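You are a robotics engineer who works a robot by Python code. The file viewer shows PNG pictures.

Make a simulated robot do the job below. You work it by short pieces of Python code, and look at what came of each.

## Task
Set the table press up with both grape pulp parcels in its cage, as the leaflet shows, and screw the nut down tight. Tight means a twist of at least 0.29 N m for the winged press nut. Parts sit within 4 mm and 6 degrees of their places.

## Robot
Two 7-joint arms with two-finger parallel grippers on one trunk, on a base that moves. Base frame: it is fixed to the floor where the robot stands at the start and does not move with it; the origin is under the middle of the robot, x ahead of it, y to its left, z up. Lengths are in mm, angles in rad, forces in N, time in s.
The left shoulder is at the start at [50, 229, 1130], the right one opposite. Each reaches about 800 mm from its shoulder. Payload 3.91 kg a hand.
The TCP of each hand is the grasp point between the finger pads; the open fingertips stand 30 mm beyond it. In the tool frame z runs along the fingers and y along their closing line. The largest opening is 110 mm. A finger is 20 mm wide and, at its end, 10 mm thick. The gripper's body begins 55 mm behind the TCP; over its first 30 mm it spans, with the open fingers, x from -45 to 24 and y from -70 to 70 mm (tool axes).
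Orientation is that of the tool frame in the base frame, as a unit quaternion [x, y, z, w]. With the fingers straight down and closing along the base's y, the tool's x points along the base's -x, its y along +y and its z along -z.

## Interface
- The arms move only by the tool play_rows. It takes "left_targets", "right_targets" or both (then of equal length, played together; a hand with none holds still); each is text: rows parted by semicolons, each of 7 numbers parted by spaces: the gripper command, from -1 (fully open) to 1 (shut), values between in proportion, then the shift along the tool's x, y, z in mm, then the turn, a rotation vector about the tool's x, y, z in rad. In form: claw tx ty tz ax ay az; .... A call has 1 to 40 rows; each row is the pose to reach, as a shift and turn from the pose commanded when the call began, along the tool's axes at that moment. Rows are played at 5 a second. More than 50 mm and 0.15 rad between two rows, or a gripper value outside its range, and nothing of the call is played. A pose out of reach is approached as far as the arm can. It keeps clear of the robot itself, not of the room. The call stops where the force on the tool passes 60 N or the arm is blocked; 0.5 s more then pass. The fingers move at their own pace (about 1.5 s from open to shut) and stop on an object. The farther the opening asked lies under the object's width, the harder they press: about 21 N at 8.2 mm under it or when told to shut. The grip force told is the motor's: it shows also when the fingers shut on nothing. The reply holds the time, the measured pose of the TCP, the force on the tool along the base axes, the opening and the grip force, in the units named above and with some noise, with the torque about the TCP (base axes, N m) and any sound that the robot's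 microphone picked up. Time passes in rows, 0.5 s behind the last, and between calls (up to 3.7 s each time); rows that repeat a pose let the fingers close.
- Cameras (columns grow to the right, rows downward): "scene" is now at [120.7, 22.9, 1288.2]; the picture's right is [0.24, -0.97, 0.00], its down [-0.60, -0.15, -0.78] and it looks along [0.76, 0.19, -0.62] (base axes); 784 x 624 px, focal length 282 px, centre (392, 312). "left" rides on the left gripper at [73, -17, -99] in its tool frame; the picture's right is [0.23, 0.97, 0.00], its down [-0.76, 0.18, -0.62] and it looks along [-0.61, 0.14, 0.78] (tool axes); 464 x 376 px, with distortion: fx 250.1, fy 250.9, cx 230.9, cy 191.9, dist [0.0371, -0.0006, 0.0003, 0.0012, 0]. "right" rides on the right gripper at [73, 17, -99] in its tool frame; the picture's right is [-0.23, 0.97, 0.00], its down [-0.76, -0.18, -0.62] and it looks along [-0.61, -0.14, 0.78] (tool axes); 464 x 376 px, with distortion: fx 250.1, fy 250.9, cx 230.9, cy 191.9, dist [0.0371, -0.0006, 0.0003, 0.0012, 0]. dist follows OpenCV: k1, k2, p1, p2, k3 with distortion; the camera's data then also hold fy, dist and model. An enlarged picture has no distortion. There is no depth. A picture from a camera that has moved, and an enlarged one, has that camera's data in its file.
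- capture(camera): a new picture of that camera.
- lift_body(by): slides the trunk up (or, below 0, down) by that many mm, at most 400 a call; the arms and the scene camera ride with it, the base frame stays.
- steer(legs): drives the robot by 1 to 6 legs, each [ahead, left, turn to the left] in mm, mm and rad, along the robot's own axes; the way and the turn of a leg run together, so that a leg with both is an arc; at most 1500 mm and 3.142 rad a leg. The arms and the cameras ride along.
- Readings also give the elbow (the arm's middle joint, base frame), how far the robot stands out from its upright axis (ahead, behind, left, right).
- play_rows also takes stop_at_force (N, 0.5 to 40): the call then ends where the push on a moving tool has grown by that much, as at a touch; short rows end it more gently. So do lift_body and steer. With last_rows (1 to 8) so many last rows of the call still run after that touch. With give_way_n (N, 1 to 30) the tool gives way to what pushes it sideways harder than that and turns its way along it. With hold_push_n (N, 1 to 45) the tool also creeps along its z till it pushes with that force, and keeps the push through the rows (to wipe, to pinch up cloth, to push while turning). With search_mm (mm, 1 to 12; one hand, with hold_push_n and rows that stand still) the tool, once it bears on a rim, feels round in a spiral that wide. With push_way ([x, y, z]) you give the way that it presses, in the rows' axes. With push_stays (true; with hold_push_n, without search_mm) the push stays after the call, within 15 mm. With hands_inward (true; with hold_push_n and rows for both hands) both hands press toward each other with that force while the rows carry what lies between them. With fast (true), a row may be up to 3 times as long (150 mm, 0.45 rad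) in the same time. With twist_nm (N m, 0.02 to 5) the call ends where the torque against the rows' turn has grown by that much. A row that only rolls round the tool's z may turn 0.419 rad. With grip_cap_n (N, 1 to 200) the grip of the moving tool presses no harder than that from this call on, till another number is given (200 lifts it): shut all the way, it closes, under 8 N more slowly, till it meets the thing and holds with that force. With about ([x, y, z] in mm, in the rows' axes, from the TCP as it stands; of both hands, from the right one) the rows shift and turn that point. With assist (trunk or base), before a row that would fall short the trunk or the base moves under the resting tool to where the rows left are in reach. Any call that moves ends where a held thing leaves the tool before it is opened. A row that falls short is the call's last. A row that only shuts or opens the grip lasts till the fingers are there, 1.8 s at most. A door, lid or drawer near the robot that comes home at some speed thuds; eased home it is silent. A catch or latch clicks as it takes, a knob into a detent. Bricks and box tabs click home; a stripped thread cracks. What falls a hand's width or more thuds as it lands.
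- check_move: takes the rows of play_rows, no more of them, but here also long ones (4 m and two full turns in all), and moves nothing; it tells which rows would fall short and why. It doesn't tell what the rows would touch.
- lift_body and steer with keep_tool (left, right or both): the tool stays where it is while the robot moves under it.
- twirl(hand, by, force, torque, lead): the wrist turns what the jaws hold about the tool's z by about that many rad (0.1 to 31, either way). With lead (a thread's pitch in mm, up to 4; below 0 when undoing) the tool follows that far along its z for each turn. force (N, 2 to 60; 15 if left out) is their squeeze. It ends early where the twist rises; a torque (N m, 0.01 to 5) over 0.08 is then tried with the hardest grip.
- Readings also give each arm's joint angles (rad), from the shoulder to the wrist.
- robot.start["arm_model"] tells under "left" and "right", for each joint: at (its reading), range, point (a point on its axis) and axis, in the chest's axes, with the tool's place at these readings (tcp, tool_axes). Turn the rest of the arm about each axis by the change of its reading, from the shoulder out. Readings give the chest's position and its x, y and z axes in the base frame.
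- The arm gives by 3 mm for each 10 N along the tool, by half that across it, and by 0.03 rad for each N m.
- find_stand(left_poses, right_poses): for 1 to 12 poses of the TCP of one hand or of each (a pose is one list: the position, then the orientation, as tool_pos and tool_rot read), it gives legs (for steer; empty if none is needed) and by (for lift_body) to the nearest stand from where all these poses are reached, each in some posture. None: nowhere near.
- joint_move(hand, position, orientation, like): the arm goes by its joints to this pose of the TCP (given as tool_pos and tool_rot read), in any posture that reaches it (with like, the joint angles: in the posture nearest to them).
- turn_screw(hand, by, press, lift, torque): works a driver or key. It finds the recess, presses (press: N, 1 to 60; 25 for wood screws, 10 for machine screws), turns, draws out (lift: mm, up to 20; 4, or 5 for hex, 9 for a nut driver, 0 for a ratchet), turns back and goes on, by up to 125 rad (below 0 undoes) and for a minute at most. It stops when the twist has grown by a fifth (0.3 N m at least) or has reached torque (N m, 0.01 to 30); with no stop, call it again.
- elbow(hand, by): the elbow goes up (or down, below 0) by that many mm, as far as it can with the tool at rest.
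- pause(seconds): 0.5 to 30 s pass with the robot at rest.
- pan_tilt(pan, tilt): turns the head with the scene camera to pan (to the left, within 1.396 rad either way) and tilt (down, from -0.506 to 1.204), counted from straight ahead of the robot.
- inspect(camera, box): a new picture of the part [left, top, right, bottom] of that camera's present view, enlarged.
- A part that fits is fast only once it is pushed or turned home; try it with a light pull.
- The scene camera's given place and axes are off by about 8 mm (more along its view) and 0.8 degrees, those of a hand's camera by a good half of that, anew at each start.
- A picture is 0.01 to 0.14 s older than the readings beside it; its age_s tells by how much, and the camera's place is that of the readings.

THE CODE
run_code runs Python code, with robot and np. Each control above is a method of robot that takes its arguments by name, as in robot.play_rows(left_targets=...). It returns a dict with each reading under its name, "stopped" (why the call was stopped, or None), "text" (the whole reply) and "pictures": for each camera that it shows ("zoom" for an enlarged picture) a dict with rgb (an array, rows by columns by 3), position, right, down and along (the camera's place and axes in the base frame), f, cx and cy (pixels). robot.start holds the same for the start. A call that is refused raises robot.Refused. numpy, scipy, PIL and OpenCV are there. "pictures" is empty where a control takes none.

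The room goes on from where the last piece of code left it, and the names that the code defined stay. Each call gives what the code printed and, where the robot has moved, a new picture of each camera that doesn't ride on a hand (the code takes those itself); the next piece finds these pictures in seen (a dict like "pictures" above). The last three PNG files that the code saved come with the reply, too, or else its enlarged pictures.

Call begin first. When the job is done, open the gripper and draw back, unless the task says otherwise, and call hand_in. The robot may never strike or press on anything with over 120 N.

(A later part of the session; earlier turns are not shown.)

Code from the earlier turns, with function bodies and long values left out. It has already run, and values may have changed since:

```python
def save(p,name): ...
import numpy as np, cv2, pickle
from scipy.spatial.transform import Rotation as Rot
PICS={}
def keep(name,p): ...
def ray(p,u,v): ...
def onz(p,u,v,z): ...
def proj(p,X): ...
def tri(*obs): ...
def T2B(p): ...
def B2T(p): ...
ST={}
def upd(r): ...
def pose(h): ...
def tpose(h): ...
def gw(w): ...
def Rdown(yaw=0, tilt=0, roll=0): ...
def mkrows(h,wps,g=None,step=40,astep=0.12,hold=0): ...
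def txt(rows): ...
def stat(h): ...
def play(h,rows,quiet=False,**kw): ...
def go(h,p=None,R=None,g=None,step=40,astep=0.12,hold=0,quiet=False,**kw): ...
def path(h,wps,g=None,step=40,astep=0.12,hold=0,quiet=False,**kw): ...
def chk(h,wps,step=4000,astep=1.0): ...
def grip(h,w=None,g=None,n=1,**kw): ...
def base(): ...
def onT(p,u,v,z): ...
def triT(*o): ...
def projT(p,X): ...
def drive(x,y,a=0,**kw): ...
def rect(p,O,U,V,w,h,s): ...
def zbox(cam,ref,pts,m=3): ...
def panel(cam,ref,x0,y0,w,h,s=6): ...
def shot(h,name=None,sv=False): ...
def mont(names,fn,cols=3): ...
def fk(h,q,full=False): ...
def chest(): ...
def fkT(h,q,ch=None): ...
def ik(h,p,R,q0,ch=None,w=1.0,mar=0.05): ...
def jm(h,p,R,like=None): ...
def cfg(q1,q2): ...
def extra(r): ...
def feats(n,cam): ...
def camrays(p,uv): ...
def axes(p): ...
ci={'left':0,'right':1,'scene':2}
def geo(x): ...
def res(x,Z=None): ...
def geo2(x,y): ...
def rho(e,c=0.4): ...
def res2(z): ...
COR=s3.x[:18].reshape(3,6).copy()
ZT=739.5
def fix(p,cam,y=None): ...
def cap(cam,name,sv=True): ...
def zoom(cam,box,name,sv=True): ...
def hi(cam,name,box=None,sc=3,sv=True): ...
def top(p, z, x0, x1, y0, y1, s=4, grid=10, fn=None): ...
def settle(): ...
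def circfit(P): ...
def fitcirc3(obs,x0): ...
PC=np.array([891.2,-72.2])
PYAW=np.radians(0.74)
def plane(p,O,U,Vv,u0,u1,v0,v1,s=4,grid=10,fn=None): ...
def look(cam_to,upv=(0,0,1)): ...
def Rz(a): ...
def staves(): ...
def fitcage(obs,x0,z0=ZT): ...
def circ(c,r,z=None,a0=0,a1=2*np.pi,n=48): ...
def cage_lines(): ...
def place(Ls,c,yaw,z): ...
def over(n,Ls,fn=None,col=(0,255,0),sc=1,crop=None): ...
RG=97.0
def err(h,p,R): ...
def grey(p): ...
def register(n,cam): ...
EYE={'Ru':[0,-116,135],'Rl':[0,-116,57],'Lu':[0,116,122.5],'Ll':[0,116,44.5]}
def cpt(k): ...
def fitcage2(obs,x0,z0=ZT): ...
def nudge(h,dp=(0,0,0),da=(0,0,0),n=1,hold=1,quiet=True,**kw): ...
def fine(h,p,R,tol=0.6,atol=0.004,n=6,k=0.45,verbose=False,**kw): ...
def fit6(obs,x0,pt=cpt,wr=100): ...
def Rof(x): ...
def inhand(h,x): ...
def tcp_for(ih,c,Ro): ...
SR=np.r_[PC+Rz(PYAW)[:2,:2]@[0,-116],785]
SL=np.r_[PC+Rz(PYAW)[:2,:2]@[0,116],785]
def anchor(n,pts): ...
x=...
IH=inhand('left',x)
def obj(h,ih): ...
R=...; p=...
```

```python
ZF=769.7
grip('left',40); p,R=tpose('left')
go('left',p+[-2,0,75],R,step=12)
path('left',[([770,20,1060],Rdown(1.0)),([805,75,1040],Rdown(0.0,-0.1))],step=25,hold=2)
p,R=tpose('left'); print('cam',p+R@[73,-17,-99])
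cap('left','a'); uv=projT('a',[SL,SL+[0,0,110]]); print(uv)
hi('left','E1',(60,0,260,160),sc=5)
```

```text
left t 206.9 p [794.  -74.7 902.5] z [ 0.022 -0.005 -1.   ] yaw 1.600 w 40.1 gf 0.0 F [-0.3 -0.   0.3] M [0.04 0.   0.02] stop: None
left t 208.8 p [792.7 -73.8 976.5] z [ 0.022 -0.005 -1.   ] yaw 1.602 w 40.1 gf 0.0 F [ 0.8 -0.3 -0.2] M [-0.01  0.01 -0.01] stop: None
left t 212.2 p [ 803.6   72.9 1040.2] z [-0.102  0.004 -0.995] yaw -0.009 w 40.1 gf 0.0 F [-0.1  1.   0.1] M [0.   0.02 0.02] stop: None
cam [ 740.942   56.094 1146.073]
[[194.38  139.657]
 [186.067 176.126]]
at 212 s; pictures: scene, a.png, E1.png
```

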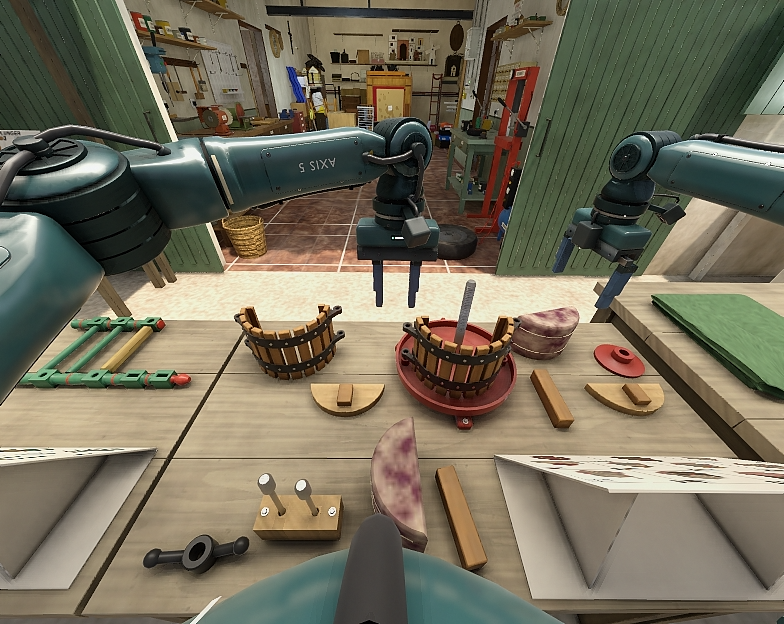

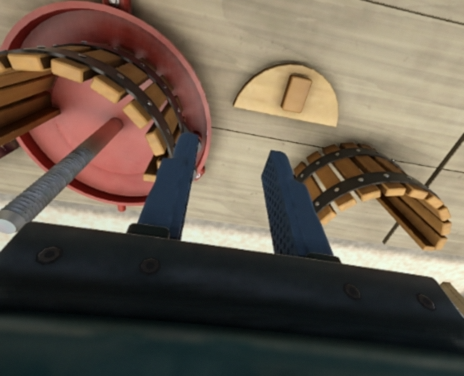

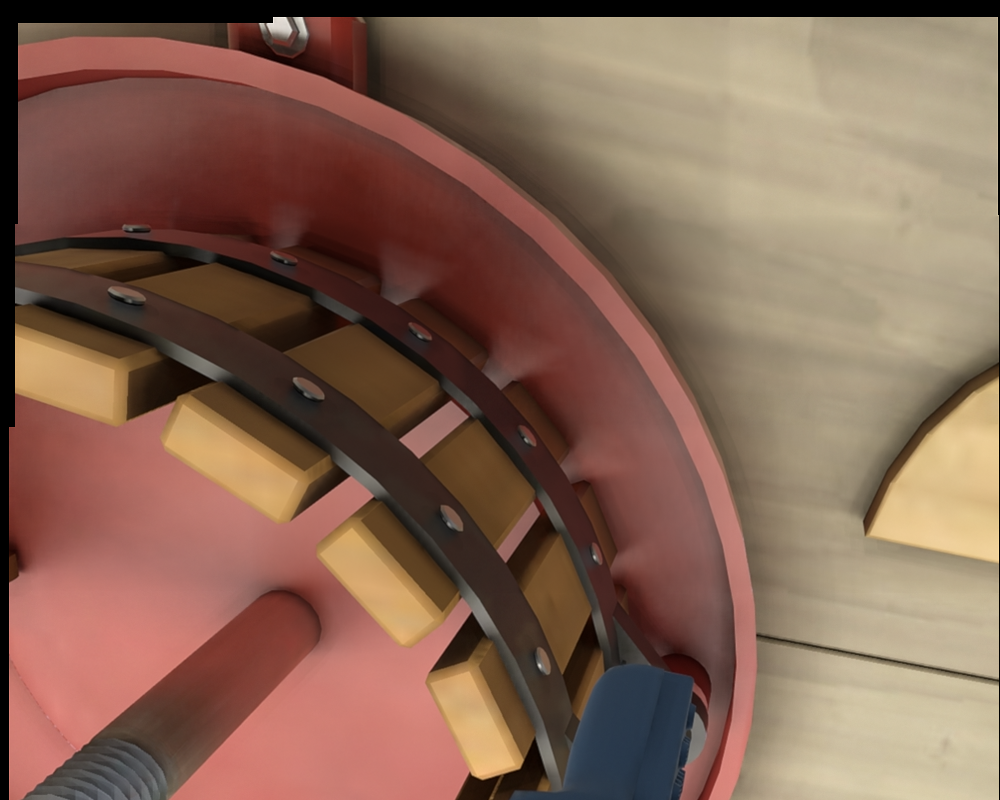

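```python
def camoff(h):
    A={'left':np.array([[0.23,0.97,0],[-0.76,0.18,-0.62],[-0.61,0.14,0.78]]).T,'right':np.array([[-0.23,0.97,0],[-0.76,-0.18,-0.62],[-0.61,-0.14,0.78]]).T}[h]
    return np.array([73,-17 if h=='left' else 17,-99.])+A@COR[ci[h],3:]
def camgo(h,c,R,**kw):
    p=np.array(c,float)-R@camoff(h); return go(h,p,R,**kw)
def zat(cam,X,name,half=25,sv=True):
    cap(cam,'_t',False); uv=projT('_t',X)[0]; H,W=PICS['_t']['rgb'].shape[:2]
    hw=max(half,W/12); hh=hw*H/W; u=np.clip(uv[0],hw,W-hw); v=np.clip(uv[1],hh,H-hh)
    return zoom(cam,[u-hw,v-hh,u+hw,v+hh],name,sv)
go('left',[790,90,1070],Rdown(1.5),g=-1)
camgo('left',[*SL[:2],1150],Rdown(2.9,-0.2),hold=2); zat('left',SL+[0,0,60],'E1',sv=False); print(B2T(PICS['E1']['position']))
camgo('right',[*SR[:2],1170],Rdown(2.0,-0.2),hold=2); zat('right',SR+[0,0,60],'E2',sv=False); print(B2T(PICS['E2']['position']))
Ls=[circ(S,r,z) for S,zs in((SL,(785,ZF+122.5)),(SR,(785,ZF+135))) for z in zs for r in(10.5,)]
mont([over('E1',Ls,sc=2),over('E2',Ls,sc=2)],'m.png',2)
```

```text
left t 215.3 p [ 792.5   90.7 1069. ] z [ 0.002 -0.003 -1.   ] yaw 1.502 w 109.9 gf 0.1 F [-0.5  0.2 -0.2] M [-0.01  0.01  0.01] stop: None
left t 218.3 p [ 832.1   40.5 1040.8] z [ 0.186 -0.043 -0.982] yaw 2.903 w 109.9 gf 0.1 F [ 0.1 -0.2 -0.2] M [ 0.01 -0.01 -0.04] stop: None
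[ 890.643   43.721 1151.301]
right t 220.2 p [ 879.  -132.6 1065.6] z [ 0.078 -0.181 -0.98 ] yaw 2.000 w 110.2 gf 0.0 F [-0.2 -0.3  0.2] M [ 0.01 -0.    0.01] stop: None
[ 890.09  -190.82  1174.531]
at 220 s; pictures: scene, m.png
```

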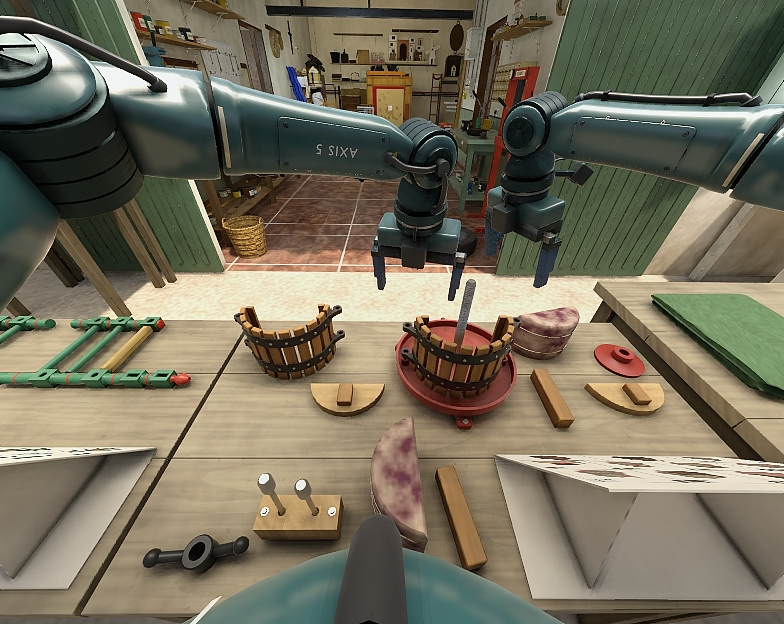

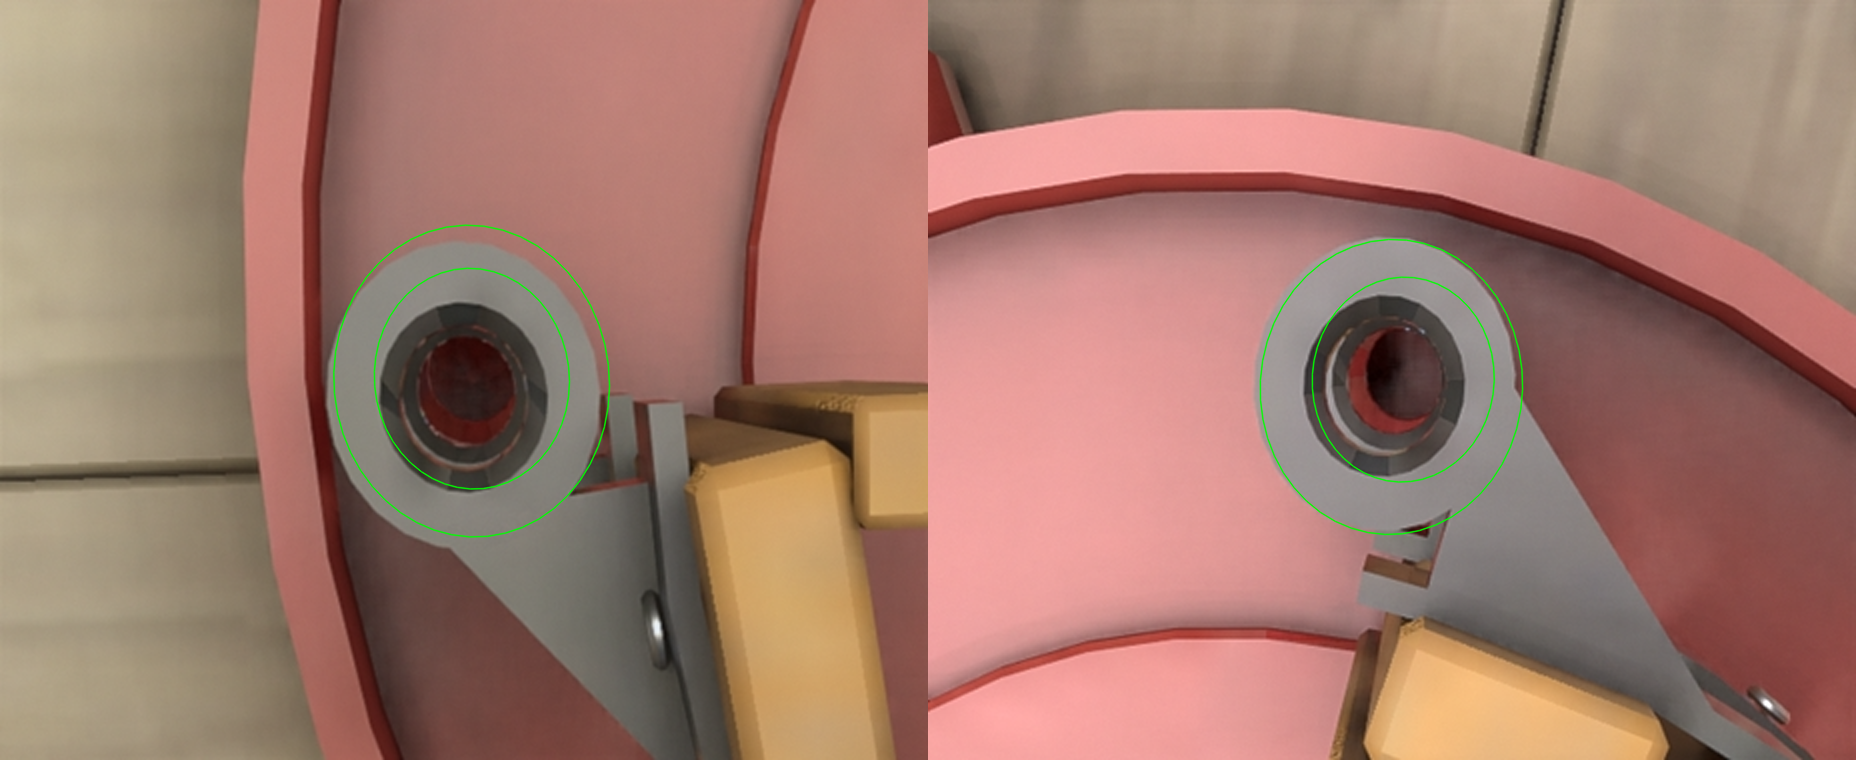

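```python
go('left',[780,150,1130],Rdown(2.0)); go('left',[640,360,1150],Rdown(0.6))
go('right',[720,-120,1150],Rdown(0.5))
drive(190,150,0); drive(190,150,np.pi/4)
stat('left'); stat('right')
drive(250,150,np.pi/4,stop_at_force=10)
```

```text
left t 222.3 p [ 778.8  149.5 1128.1] z [ 0.006 -0.002 -1.   ] yaw 1.999 w 109.9 gf 0.0 F [-0.7 -0.1 -0.3] M [-0.05  0.01 -0.03] stop: None
left t 225.3 p [ 641.1  360.5 1150.1] z [ 0.002  0.002 -1.   ] yaw 0.599 w 109.9 gf 0.1 F [0.1 0.3 0.7] M [ 0.04 -0.03  0.01] stop: None
right t 228.4 p [ 723.4 -118.1 1146.3] z [ 0.    -0.002 -1.   ] yaw 0.497 w 110.2 gf 0.0 F [-0.5  0.5 -0.1] M [-0.01  0.    0.01] stop: None
base T [311.   87.8] hd -0.008 chest z 1129.4 out [460.0, 295.0, 562.0, 502.0] travel [-348.0, 155.0] elb [ 486.  586. 1219.] [ 533. -349. 1288.]
stop: None
base T [189.7 149.5] hd 0.005 chest z 1128.5 out [460.0, 295.0, 562.0, 502.0] travel [-349.0, 154.0] elb [ 362.  649. 1219.] [ 416. -283. 1291.]
base T [189.7 149.5] hd 0.005 chest z 1128.5 out [460.0, 295.0, 562.0, 502.0] travel [-349.0, 154.0] elb [ 362.  649. 1219.] [ 416. -283. 1291.]
stop: None
base T [190.9 146.4] hd 0.764 chest z 1127.6 out [460.0, 295.0, 563.0, 502.0] travel [-349.0, 154.0] elb [ -30.  632. 1217.] [ 652.   -7. 1292.]
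left t 232.4 p [ 236.9  574.4 1150. ] z [ 0.001  0.006 -1.   ] yaw 1.369 w 109.9 gf 0.0 F [0.2 0.7 0.3] M [0.02 0.01 0.06] stop: None
right t 232.4 p [ 629.5  287.9 1146.6] z [ 0.001 -0.002 -1.   ] yaw 1.270 w 110.2 gf 0.0 F [-0.4  0.6  0.4] M [0.   0.02 0.01] stop: None
base T [190.9 146.4] hd 0.764 chest z 1127.6 out [460.0, 295.0, 563.0, 502.0] travel [-349.0, 154.0] elb [ -30.  632. 1217.] [ 652.   -7. 1292.]
stop: stopped in leg 1: the robot was blocked (the scanner: something stands in the base's way); the commanded pose is now the measured one
  >> stopped in leg 1: the robot was blocked (the scanner: something stands in the base's way); the commanded pose is now the measured one
base T [221.1 151.4] hd 0.768 chest z 1129.0 out [460.0, 295.0, 562.0, 502.0] travel [-349.0, 154.0] elb [  -2.  632. 1220.] [ 685.   -9. 1286.]
at 235 s; pictures: scene
```

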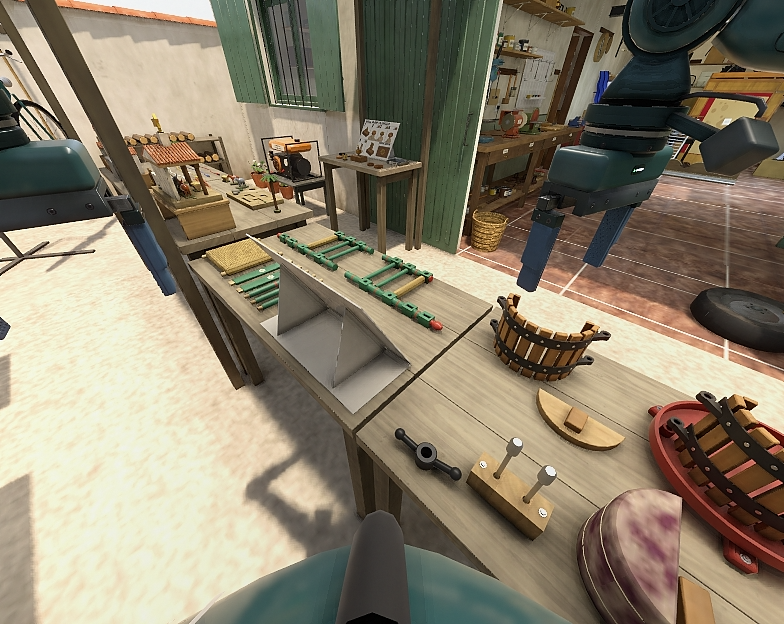

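```python
def shoulder(h='right'):
    c,C=chest(); return c+C@[50,-229 if h=='right' else 229,0]
drive(203,112,1.0); drive(217,112,1.0,stop_at_force=10); print(shoulder())
upd(robot.pan_tilt(pan=-1.0,tilt=0.67))
C2=np.array([958.5,323.3]); Y2=np.radians(4.3)
g2=np.r_[C2+Rz(Y2)[:2,:2]@[-RG,0],ZT+150-15]; Rg=Rdown(-np.pi/2+Y2)
t2=np.r_[PC+Rz(PYAW)[:2,:2]@[RG,0],ZF+135]
stat('right')
chk('right',[([800,300,1050],Rdown(0)),(g2+[0,0,80],Rg),(g2,None),(g2+[0,0,200],None),([900,200,1075],Rdown(0)),([900,100,1075],Rdown(np.pi/2+1.2)),(t2+[25,0,170],Rdown(np.pi/2)),(t2+[25,0,0],None),(t2,None)])
```

```text
base T [221.1 151.4] hd 0.768 chest z 1129.0 out [460.0, 295.0, 562.0, 502.0] travel [-349.0, 154.0] elb [  -2.  632. 1220.] [ 685.   -9. 1286.]
stop: None
base T [205.9 109.2] hd 0.991 chest z 1127.1 out [460.0, 295.0, 562.0, 502.0] travel [-349.0, 154.0] elb [-118.  530. 1218.] [ 687.   61. 1288.]
base T [205.9 109.2] hd 0.991 chest z 1127.1 out [460.0, 295.0, 562.0, 502.0] travel [-349.0, 154.0] elb [-118.  530. 1218.] [ 687.   61. 1288.]
stop: None
base T [213.8 114.5] hd 1.001 chest z 1128.9 out [460.0, 295.0, 562.0, 503.0] travel [-349.0, 154.0] elb [-108.  529. 1217.] [ 698.   67. 1288.]
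[ 437.562   32.37  1128.768]
right t 240.2 p [ 611.4  350.5 1147.1] z [ 0.001 -0.002 -1.   ] yaw 1.501 w 110.2 gf 0.1 F [-0.   0.3  0.2] M [ 0.01 -0.01  0.  ] stop: None
every row is in reach
at 240 s; pictures: scene
```

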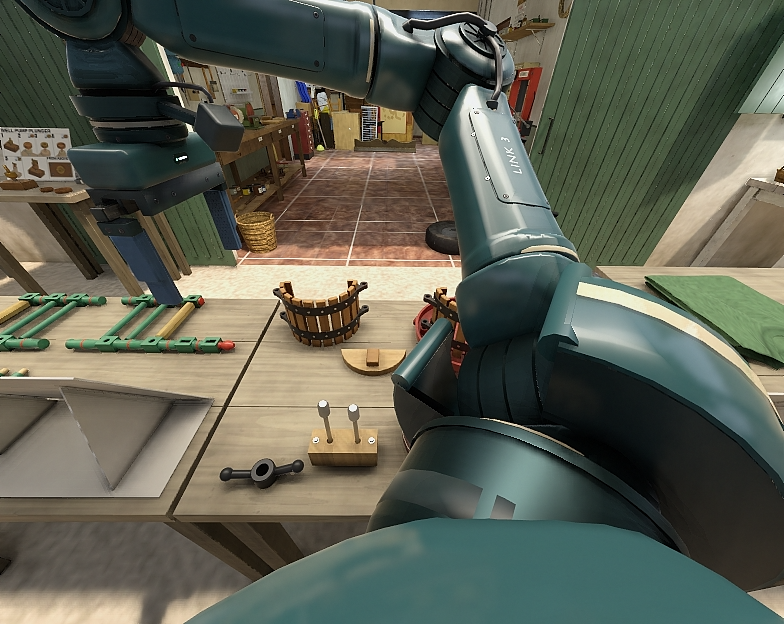

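```python
go('right',[800,300,1060],Rdown(0),g=gw(45))
go('right',g2+[0,0,65],Rg,step=25,hold=2); base(); print(ST['right_joint angles'])
hi('right','B3',(130,0,400,260)); hi('scene','B4',(260,260,390,360),sc=6)
Ls=place(cage_lines(),C2,Y2,ZT); over('B3',Ls,'B3.png'); over('B4',Ls,'B4.png');
```

```text
right t 243.4 p [ 802.4  299.7 1058.7] z [-0.002  0.    -1.   ] yaw 0.005 w 45.0 gf 0.1 F [-0.3  0.6 -0.4] M [0.   0.01 0.01] stop: None
right t 246.8 p [861.2 315.1 940.5] z [ 0.006 -0.    -1.   ] yaw -1.500 w 45.0 gf 0.1 F [ 0.5  1.2 -0.4] M [-0.01 -0.04  0.  ] stop: None
base T [213.9 114.6] hd 1.001 chest z 1128.2 out [612.0, 295.0, 562.0, 547.0] travel [-349.0, 154.0] elb [-111.  530. 1218.] [ 741.   44. 1182.]
[1.946, 0.991, -2.162, 1.3, 1.838, -1.368, 2.724]
at 247 s; pictures: scene, B3.png, B4.png
```

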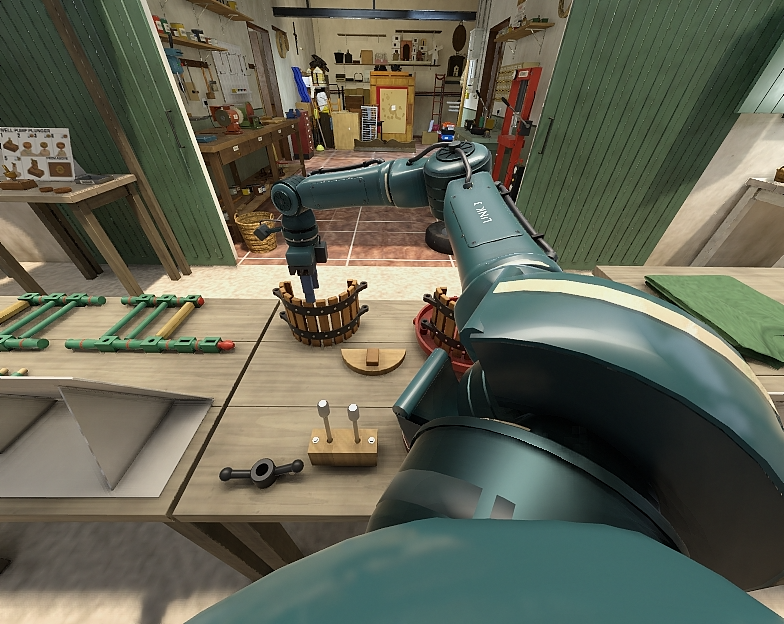

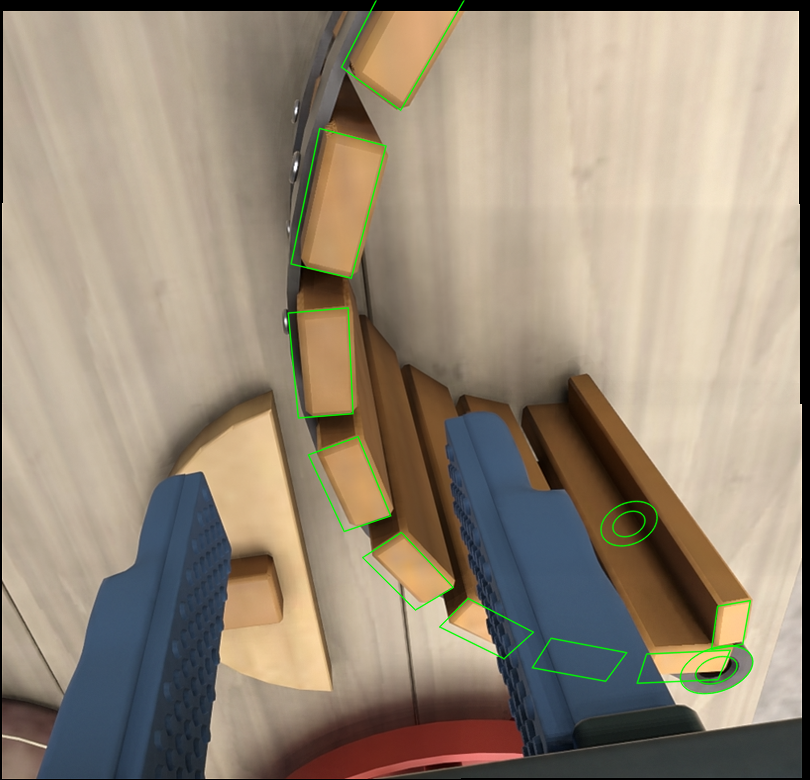

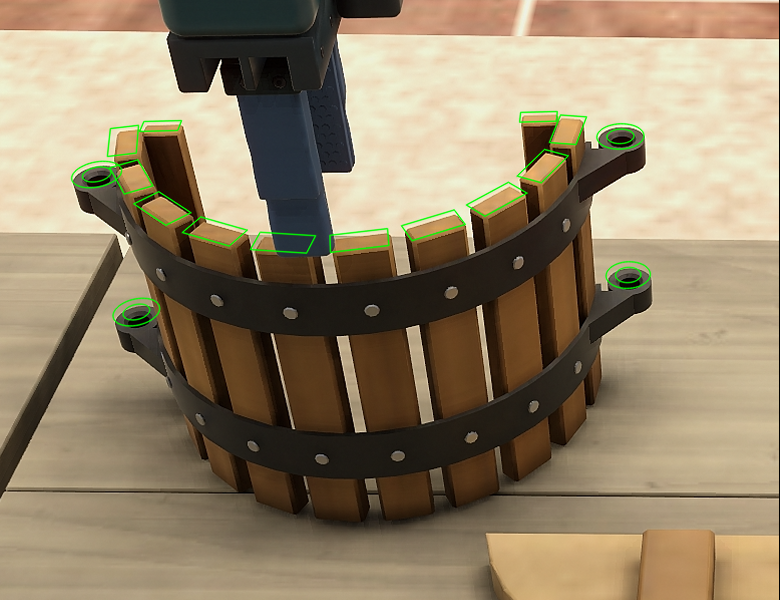

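```python
go('right',g2+[0.5,0,0],Rg,step=8,hold=2,stop_at_force=5); fine('right',g2+[0.5,0,0],Rg,n=3)
grip('right',g=1); settle(); stat('right'); PG,RGm=tpose('right')
go('right',g2+[0,0,25],Rg,step=5,hold=3); settle(); stat('right')
hi('right','B3',(200,0,464,260)); hi('scene','B4',(260,250,390,350),sc=6)
```

```text
right t 250.0 p [859.6 315.3 873.6] z [-0.004  0.002 -1.   ] yaw -1.498 w 45.0 gf 0.1 F [0.3 0.1 0.2] M [ 0.01 -0.    0.02] stop: None
  fine right 2 err [0.2 0.6 0.1] [ 0.001 -0.002 -0.006] F [-0.4  0.3  0.3] M [0.03 0.06 0.01]
right t 252.5 p [862.7 315.7 874.5] z [ 0.  0. -1.] yaw -1.496 w 14.5 gf 20.7 F [ 0.7  0.6 -0.5] M [ 0.01 -0.1  -0.03] stop: None
right t 253.0 p [862.7 315.7 874.5] z [ 0.  0. -1.] yaw -1.496 w 14.5 gf 21.8 F [1.2 0.3 0.5] M [ 0.05 -0.1   0.01] stop: None
right t 254.9 p [860.7 316.1 898.6] z [-0.001 -0.001 -1.   ] yaw -1.497 w 14.4 gf 20.4 F [-1.1 -0.6 -6.3] M [ 0.01  0.23 -0.01] stop: None
right t 255.4 p [860.8 316.1 898.5] z [-0.001 -0.001 -1.   ] yaw -1.497 w 14.4 gf 21.4 F [-0.6 -0.1 -5.9] M [-0.04  0.23  0.02] stop: None
at 255 s; pictures: scene, B3.png, B4.png
```

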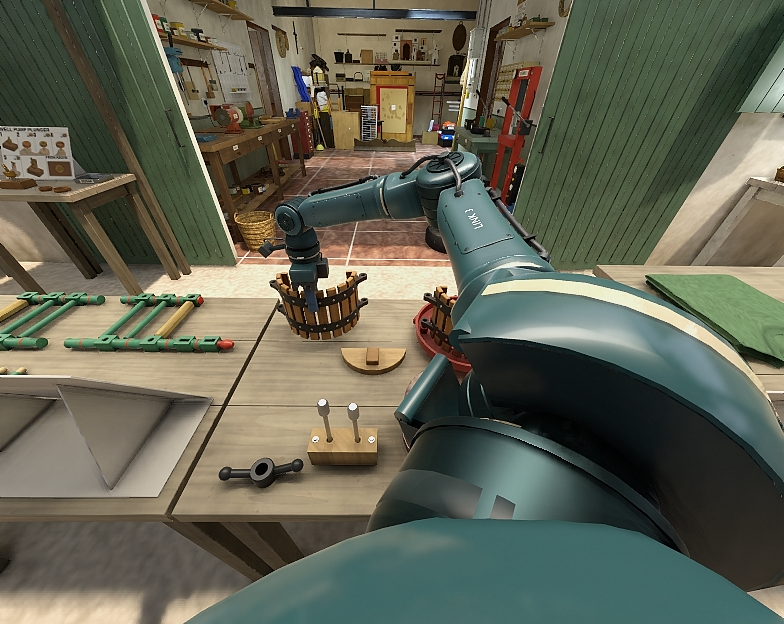

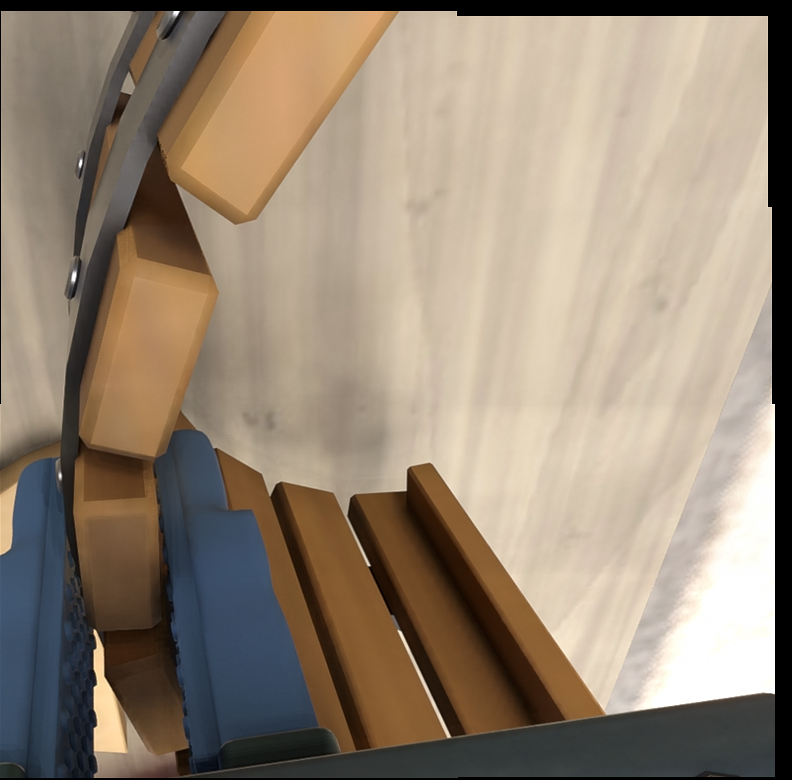

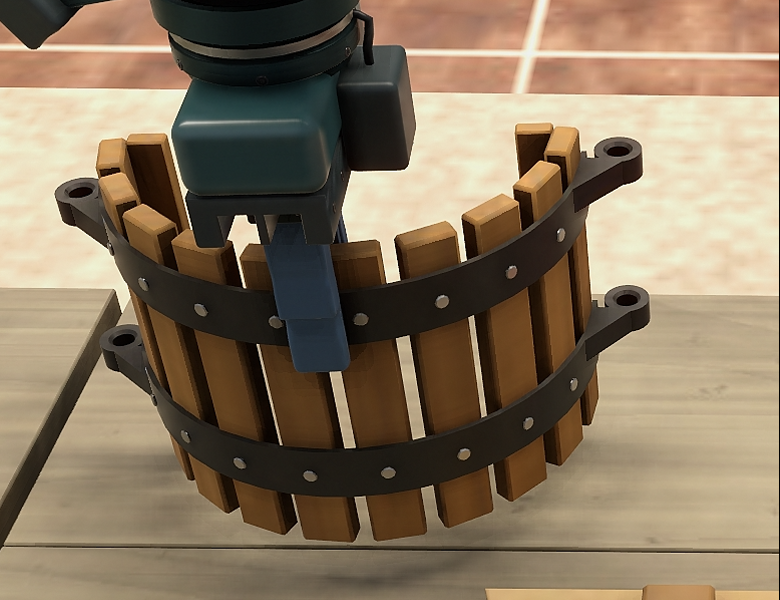

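```python
# in-hand pose: as gripped on the table, plus the sag seen with the first half
Ro=Rz(Y2); c_=np.r_[C2+[0.9,0],ZT]; Q=Rot.from_rotvec(Ro@[0,np.radians(1.1),0]).as_matrix()
IH2=(RGm.T@(Q@(c_-PG)),RGm.T@Q@Ro); print(IH2[0])
def cp(c,yaw,z): return tcp_for(IH2,[c[0],c[1],z],Rz(yaw))
go('right',[862,316,1085],None,step=25)
w=[(np.array([880,230,1085.]),Rdown(0)),(np.array([900,150,1085.]),Rdown(1.5))]
path('right',w,step=25,astep=0.1,hold=1)
# opening faces the spindle, coming from the far left
def orb(a,off,z): return cp(PC+off*np.array([np.cos(a),np.sin(a)]),np.pi+a,z)
w=[orb(1.0,120,950),orb(1.0,25,950)]+[orb(a,25,950) for a in np.linspace(1.0,PYAW,6)[1:]]
for p,R in w: print(p.round(),np.arctan2(-R[0,1],R[1,1]).round(2))
chk('right',w)
```

```text
[  0.315  94.419 136.838]
right t 257.5 p [ 862.4  315.4 1084.8] z [-0.002 -0.004 -1.   ] yaw -1.494 w 14.4 gf 20.2 F [-0.  -0.1 -5.8] M [-0.06  0.24 -0.03] stop: None
right t 264.7 p [ 899.6  152.1 1088.7] z [ 0.003  0.002 -1.   ] yaw 1.497 w 14.4 gf 20.9 F [ 0.6 -0.8 -7.1] M [-0.01 -0.26 -0.01] stop: None
[1008.  111. 1085.] 2.57
[ 957.   31. 1085.] 2.57
[ 976.   16. 1085.] 2.37
[ 991.   -3. 1085.] 2.18
[1003.  -24. 1085.] 1.98
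[1010.  -46. 1085.] 1.78
[1013.  -70. 1085.] 1.58
every row is in reach
at 265 s; pictures: scene
```

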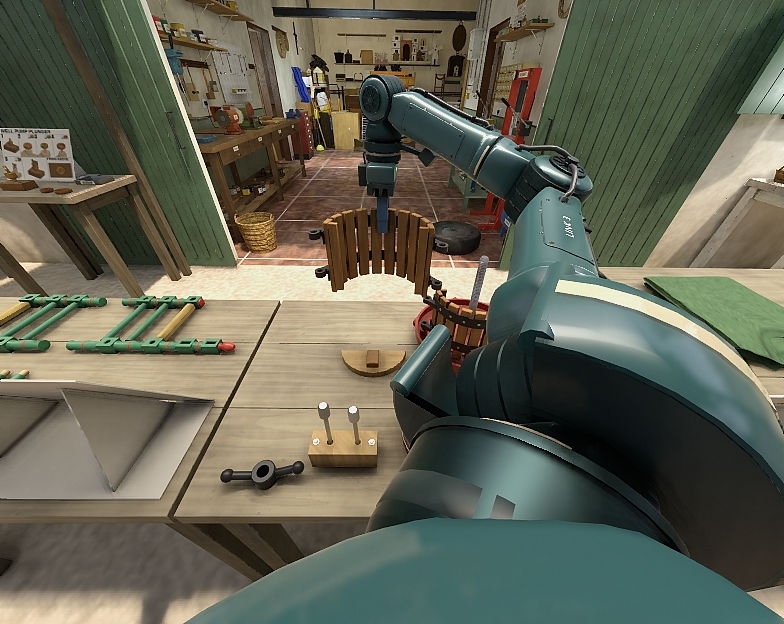

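```python
path('right',w,step=20,astep=0.08,hold=2); base()
def aimR(h,c,tgt,up=(0,0,1),off=0.25):
    d=np.array(tgt,float)-c; d/=np.linalg.norm(d); R=look(d,up)
    return R@Rot.from_euler('y',off).as_matrix()
stat('left'); print(ST['left_joint angles'])
cL=np.array([600,380,1020.]); RL=aimR('left',cL,[900,20,850]); pL=cL-RL@camoff('left'); print(pL,RL[:,2])
chk('left',[([400,560,1130],Rdown(1.0,0.4)),(pL,RL)])
RL2=aimR('left',cL,[900,20,850],up=(0,0,-1)); pL2=cL-RL2@camoff('left'); print(pL2)
chk('left',[([400,560,1130],Rdown(1.0,0.4)),(pL2,RL2)])
```

```text
right t 272.8 p [1011.8  -68.3 1080.6] z [-0.023  0.002 -1.   ] yaw 1.590 w 14.4 gf 21.0 F [-0.5 -0.2 -6.1] M [ 0.01 -0.22  0.02] stop: None
base T [213.9 114.6] hd 1.001 chest z 1137.8 out [380.0, 295.0, 563.0, 830.0] travel [-353.0, 150.0] elb [-114.  530. 1220.] [ 726.  -66. 1190.]
left t 272.8 p [ 164.6  538.4 1150.7] z [-0.002  0.006 -1.   ] yaw 1.603 w 109.9 gf 0.1 F [0.2 0.3 0.8] M [ 0.01 -0.02  0.01] stop: None
[2.176, 1.134, -1.543, 2.066, -1.051, 1.941, -1.504]
[644.013 299.163 935.724] [ 0.637 -0.765 -0.098]
every row is in reach
[ 692.725  296.752 1026.792]
left hand would fall short: row 3 (row 3: joint 7 at its end (1 is at the shoulder); short by 107.0 mm and 0.524 rad; another posture of the arm reaches the last pose; with assist the robot looks for a place from which the rows are in reach)
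at 273 s; pictures: scene
```

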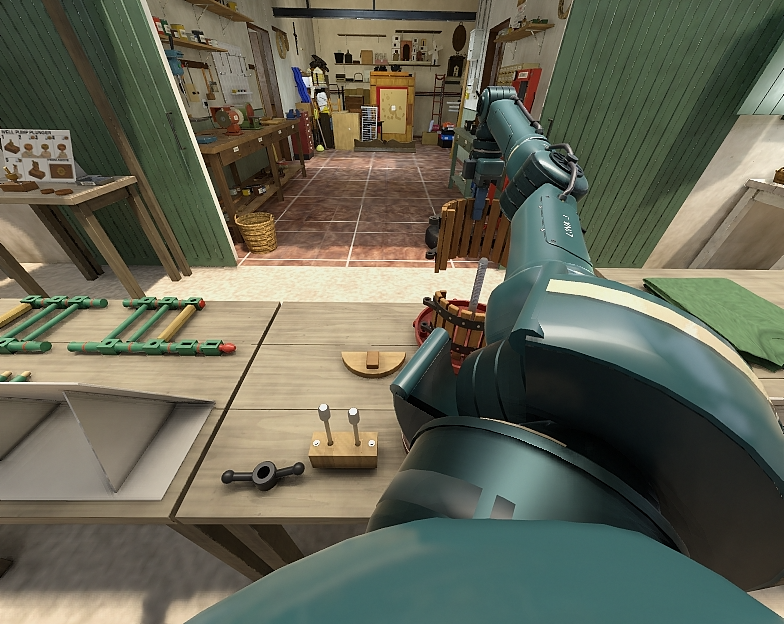

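```python
cL=np.array([660,330,1150.]); RL=aimR('left',cL,[900,0,860]); pL=cL-RL@camoff('left'); print(pL,pL-190*RL[:,2])
path('left',[([400,520,1160],Rdown(1.0,0.3)),(pL,RL)],hold=1); base()
p,R=orb(PYAW,28,935); go('right',p,R,step=8,hold=1); fine('right',p,R,n=3)
hi('left','F1',(130,0,330,200),sc=4); hi('scene','F2',(405,190,515,370),sc=5)
```

```text
[ 683.453  267.252 1044.705] [ 579.178  410.631 1113.036]
left t 277.8 p [ 681.1  266.2 1045.6] z [ 0.548 -0.754 -0.362] yaw 2.201 w 109.9 gf 0.1 F [-0.1 -0.5  0.1] M [ 0.02 -0.04  0.  ] stop: None
base T [213.9 114.6] hd 1.001 chest z 1137.3 out [499.0, 295.0, 295.0, 829.0] travel [-358.0, 145.0] elb [ 285.  478. 1088.] [ 726.  -69. 1188.]
right t 278.5 p [1017.6  -71.  1070.9] z [-0.018  0.003 -1.   ] yaw 1.580 w 14.4 gf 21.4 F [-0.5  0.6 -6.1] M [ 0.02 -0.28  0.  ] stop: None
  fine right 2 err [-1.4  1.5  0.4] [ 0.001 -0.001  0.004] F [-0.4  0.7 -6.5] M [ 0.01 -0.26  0.01]
at 280 s; pictures: scene, F1.png, F2.png
```

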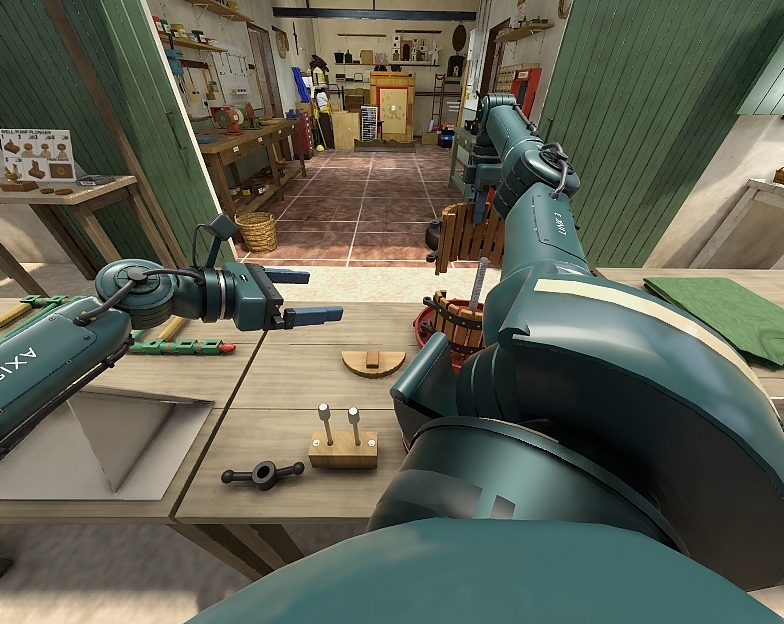

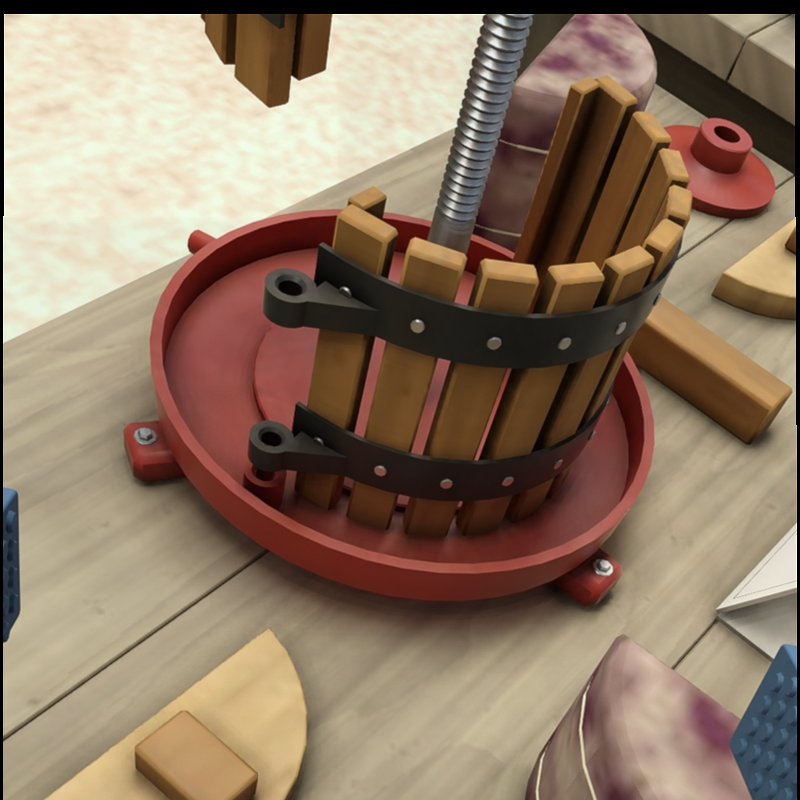

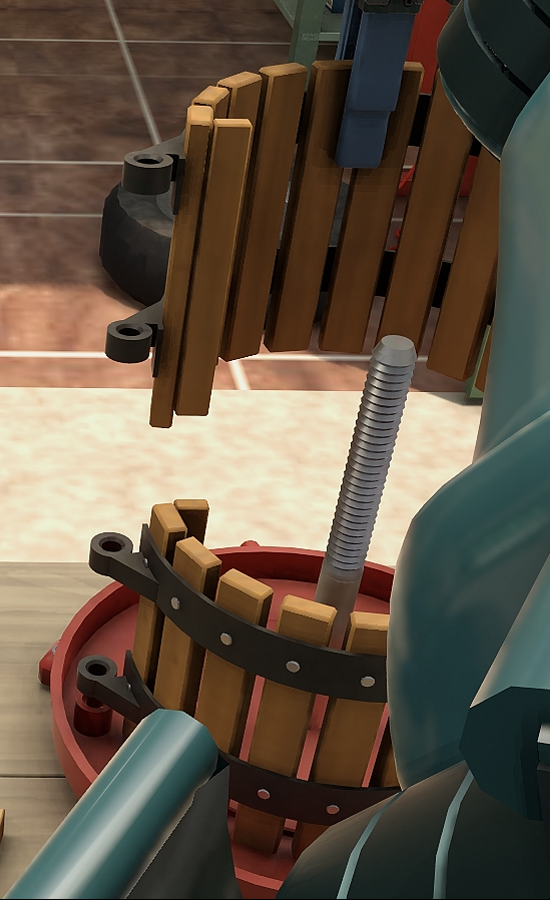

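```python
p,R=orb(PYAW,28,797); go('right',p,R,step=8,hold=1,stop_at_force=3); fine('right',p,R,n=3); base()
hi('left','F1',(130,0,330,160),sc=4); hi('scene','F2',(405,260,515,370),sc=6); hi('right','F3',(40,60,300,260),sc=3)
```

```text
right t 286.0 p [1017.1  -70.8  932.7] z [-0.018  0.003 -1.   ] yaw 1.586 w 14.4 gf 20.3 F [ 0.2 -1.2 -6.2] M [ 0.   -0.24  0.  ] stop: None
  fine right 2 err [ 1.2 -0.3 -0.1] [ 0.006 -0.001 -0.004] F [-0.1  0.  -6. ] M [-0.03 -0.24  0.  ]
base T [213.9 114.6] hd 1.001 chest z 1137.3 out [499.0, 295.0, 295.0, 833.0] travel [-358.0, 145.0] elb [ 288.  477. 1091.] [ 719.  -96. 1140.]
at 288 s; pictures: scene, F1.png, F2.png, F3.png
```

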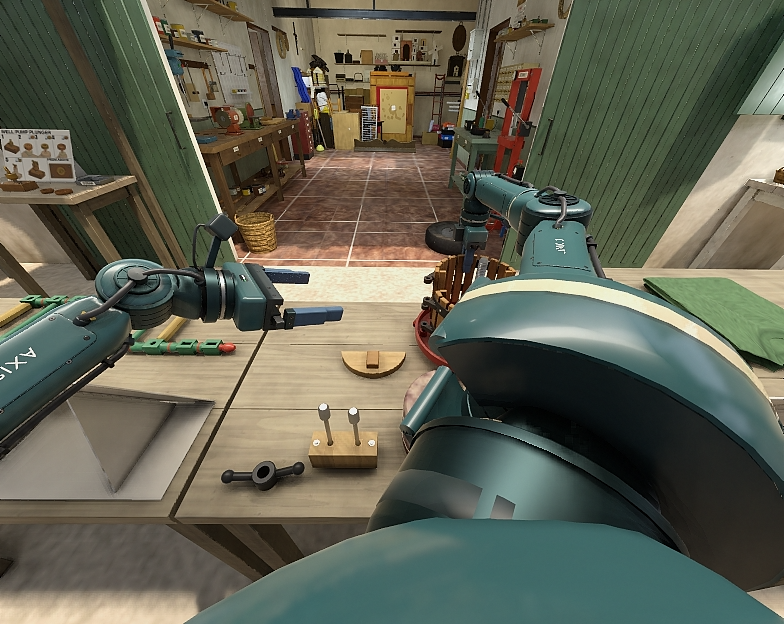

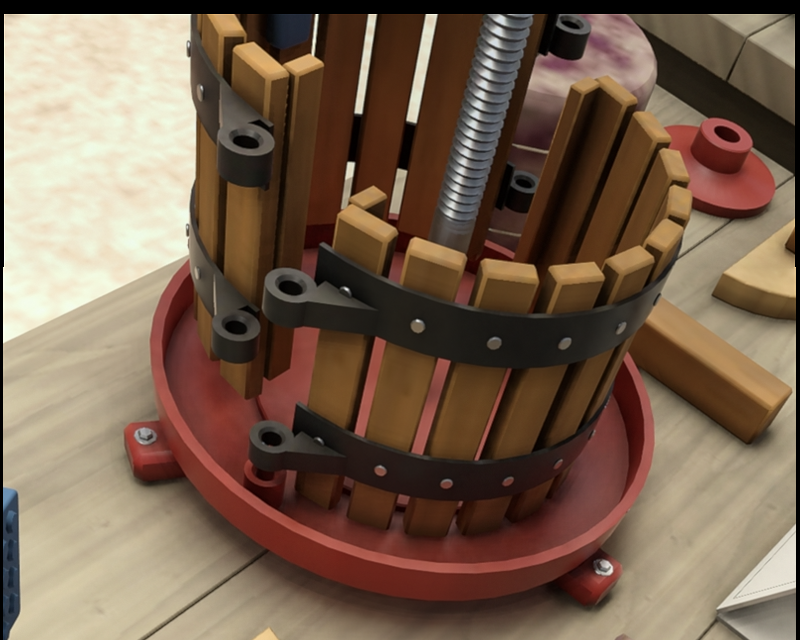

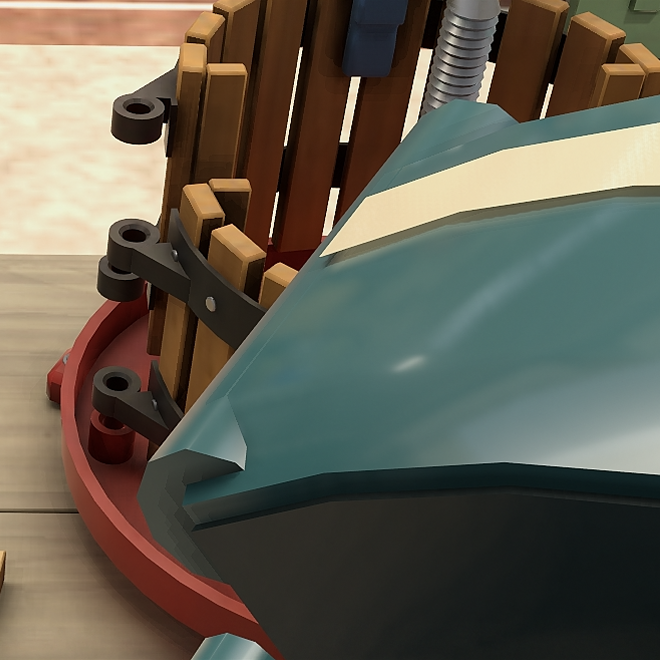

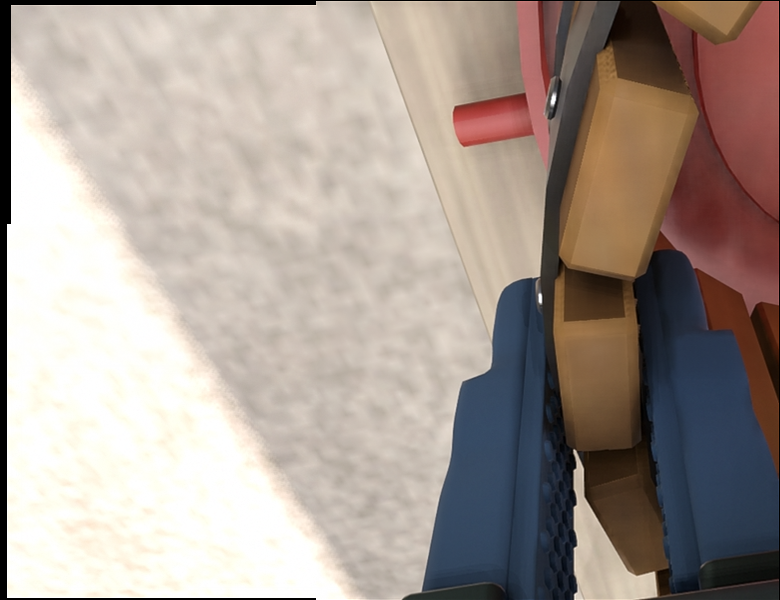

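```python
EL1=np.array([888.9,44.1]); ER1=np.array([893.3,-188.1])
EYE.update(fR=[-6,-81,150],fL=[-6,81,150])
anchor('F1',[(290,288,[*EL1,ZF+122.5]),(270,437,[*EL1,ZF+44.5])]); anchor('F2',[(134,235,[*EL1,ZF+122.5]),(117,382,[*EL1,ZF+44.5])])
x=fit6([('F1','Ru',245,143),('F2','Ru',140,108),('F1','Rl',236,327),('F1','Lu',571,22),('F1','Ll',522,183),('F1',1,258,62),('F2',1,193,55),('F1','fR',305,66),('F2','fR',227,69),('F2','fL',622,68)],[919,-72,797,0,0,np.pi])
print(obj('right',IH2)); print(inhand('right',x)[0],IH2[0])
```

```text
F1 anchor mrad [[0.5, -2.4, 2.7], [-1.0, -3.2, 1.4]]
F2 anchor mrad [[0.8, -4.3, 0.9], [0.9, -5.6, 0.8]]
pose [918.  -72.7 800.3] [ -0.06   0.96 181.5 ] res [0.9 0.4 0.8 0.9 1.  0.4 0.8 0.7 0.2 0.6]
(array([917.8, -72.8, 797.2]), array([  -0.12,   -0.57, -179.04]))
[  0.223  94.297 133.791] [  0.315  94.419 136.838]
at 288 s; pictures: none, as the robot has not moved
```

```python
x[4]*=0.5; x[2]-=0.7
IH2=inhand('right',x)
def obj(h,ih):
    p,R=tpose(h); Ro=R@ih[1]; yaw=np.arctan2(Ro[1,0],Ro[0,0]); return (p+R@ih[0]).round(1),np.degrees(np.r_[Rot.from_matrix(Ro@Rz(-yaw)).as_rotvec()[:2],yaw%(2*np.pi)]).round(2)
p,R=orb(PYAW,26.5,777); go('right',p,R,step=4,hold=1,stop_at_force=3)
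for z in (775,773.5,772,771,770,769,768,767):
    p,R=orb(PYAW,26,z); e,a=err('right',p,R)
    nudge('right',[e[0]*.45,e[1]*.45,max(-1.2,min(0,e[2]))],a*0.45,hold=3)
    Fm=B2T(ST['right_mean force']); print(z,obj('right',IH2),Fm.round(1),B2T(ST['right_torque']).round(2))
    if Fm[2]>-4: break
```

```text
right t 289.5 p [1015.4  -70.3  909.3] z [-0.016 -0.003 -1.   ] yaw 1.569 w 14.4 gf 20.8 F [ 0.4 -0.7 -5. ] M [-0.01 -0.23 -0.03] stop: None
775 (array([918.7, -72.1, 773.9]), array([  0.13,  -0.11, 180.44])) [ 0.  -0.1 -6.3] [-0.03 -0.25 -0.01]
773.5 (array([917.6, -70.8, 773.5]), array([  0.06,  -0.02, 180.93])) [-0.2  0.  -6.2] [ 0.01 -0.24  0.  ]
772 (array([918.5, -72.2, 772.6]), array([  0.06,  -0.02, 180.93])) [-0.1 -0.  -5.8] [-0.02 -0.27 -0.01]
771 (array([916.5, -72.7, 772.1]), array([  0.06,  -0.02, 180.93])) [-0.1  0.1 -6.2] [ 0.02 -0.26  0.  ]
770 (array([916.5, -71.4, 771. ]), array([  0.07,   0.14, 180.35])) [ 0.1 -0.3 -6. ] [ 0.   -0.2  -0.01]
769 (array([916.6, -71.2, 770.8]), array([  0.05,  -0.02, 180.36])) [ 0.6 -1.2 -1.8] [-0.08 -0.27  0.01]
at 295 s; pictures: scene
```

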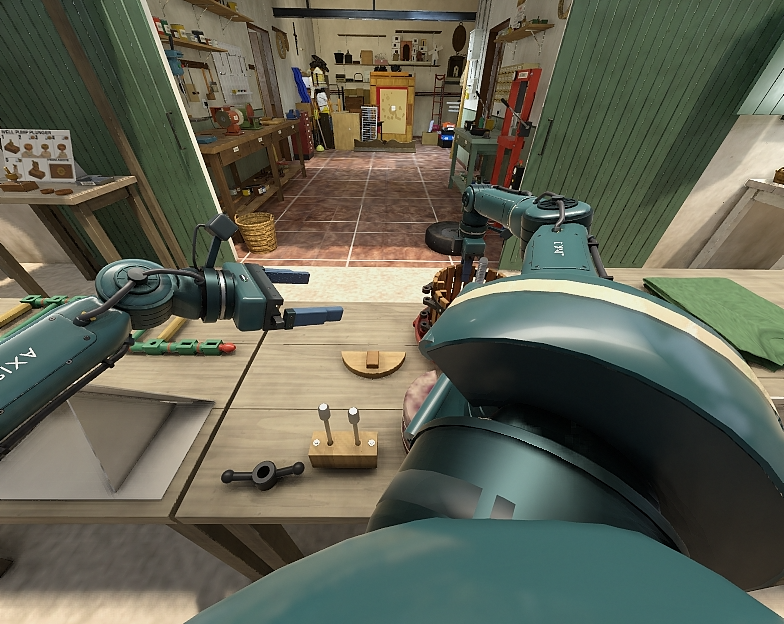

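```python
for i in range(4):
    nudge('right',[-0.5,0,0],[0,-0.004,0],hold=3)
    Fm=B2T(ST['right_mean force']); Mm=B2T(ST['right_torque']); print(obj('right',IH2),Fm.round(1),Mm.round(2))
    if Mm[1]>-0.13: break
hi('left','F1',(165,0,305,140),sc=6)
```

```text
(array([916.5, -71.8, 770.5]), array([  0.19,  -0.36, 180.77])) [-0.  -0.5 -2.3] [ 0.07 -0.23 -0.01]
(array([916.5, -71.8, 770.5]), array([  0.19,  -0.36, 180.77])) [-0.1 -0.2 -2.6] [ 0.09 -0.25  0.02]
(array([917.4, -72.2, 769.8]), array([  0.32,  -0.7 , 180.93])) [-0.4 -0.  -4.2] [ 0.06 -0.12  0.02]
at 298 s; pictures: scene, F1.png
```

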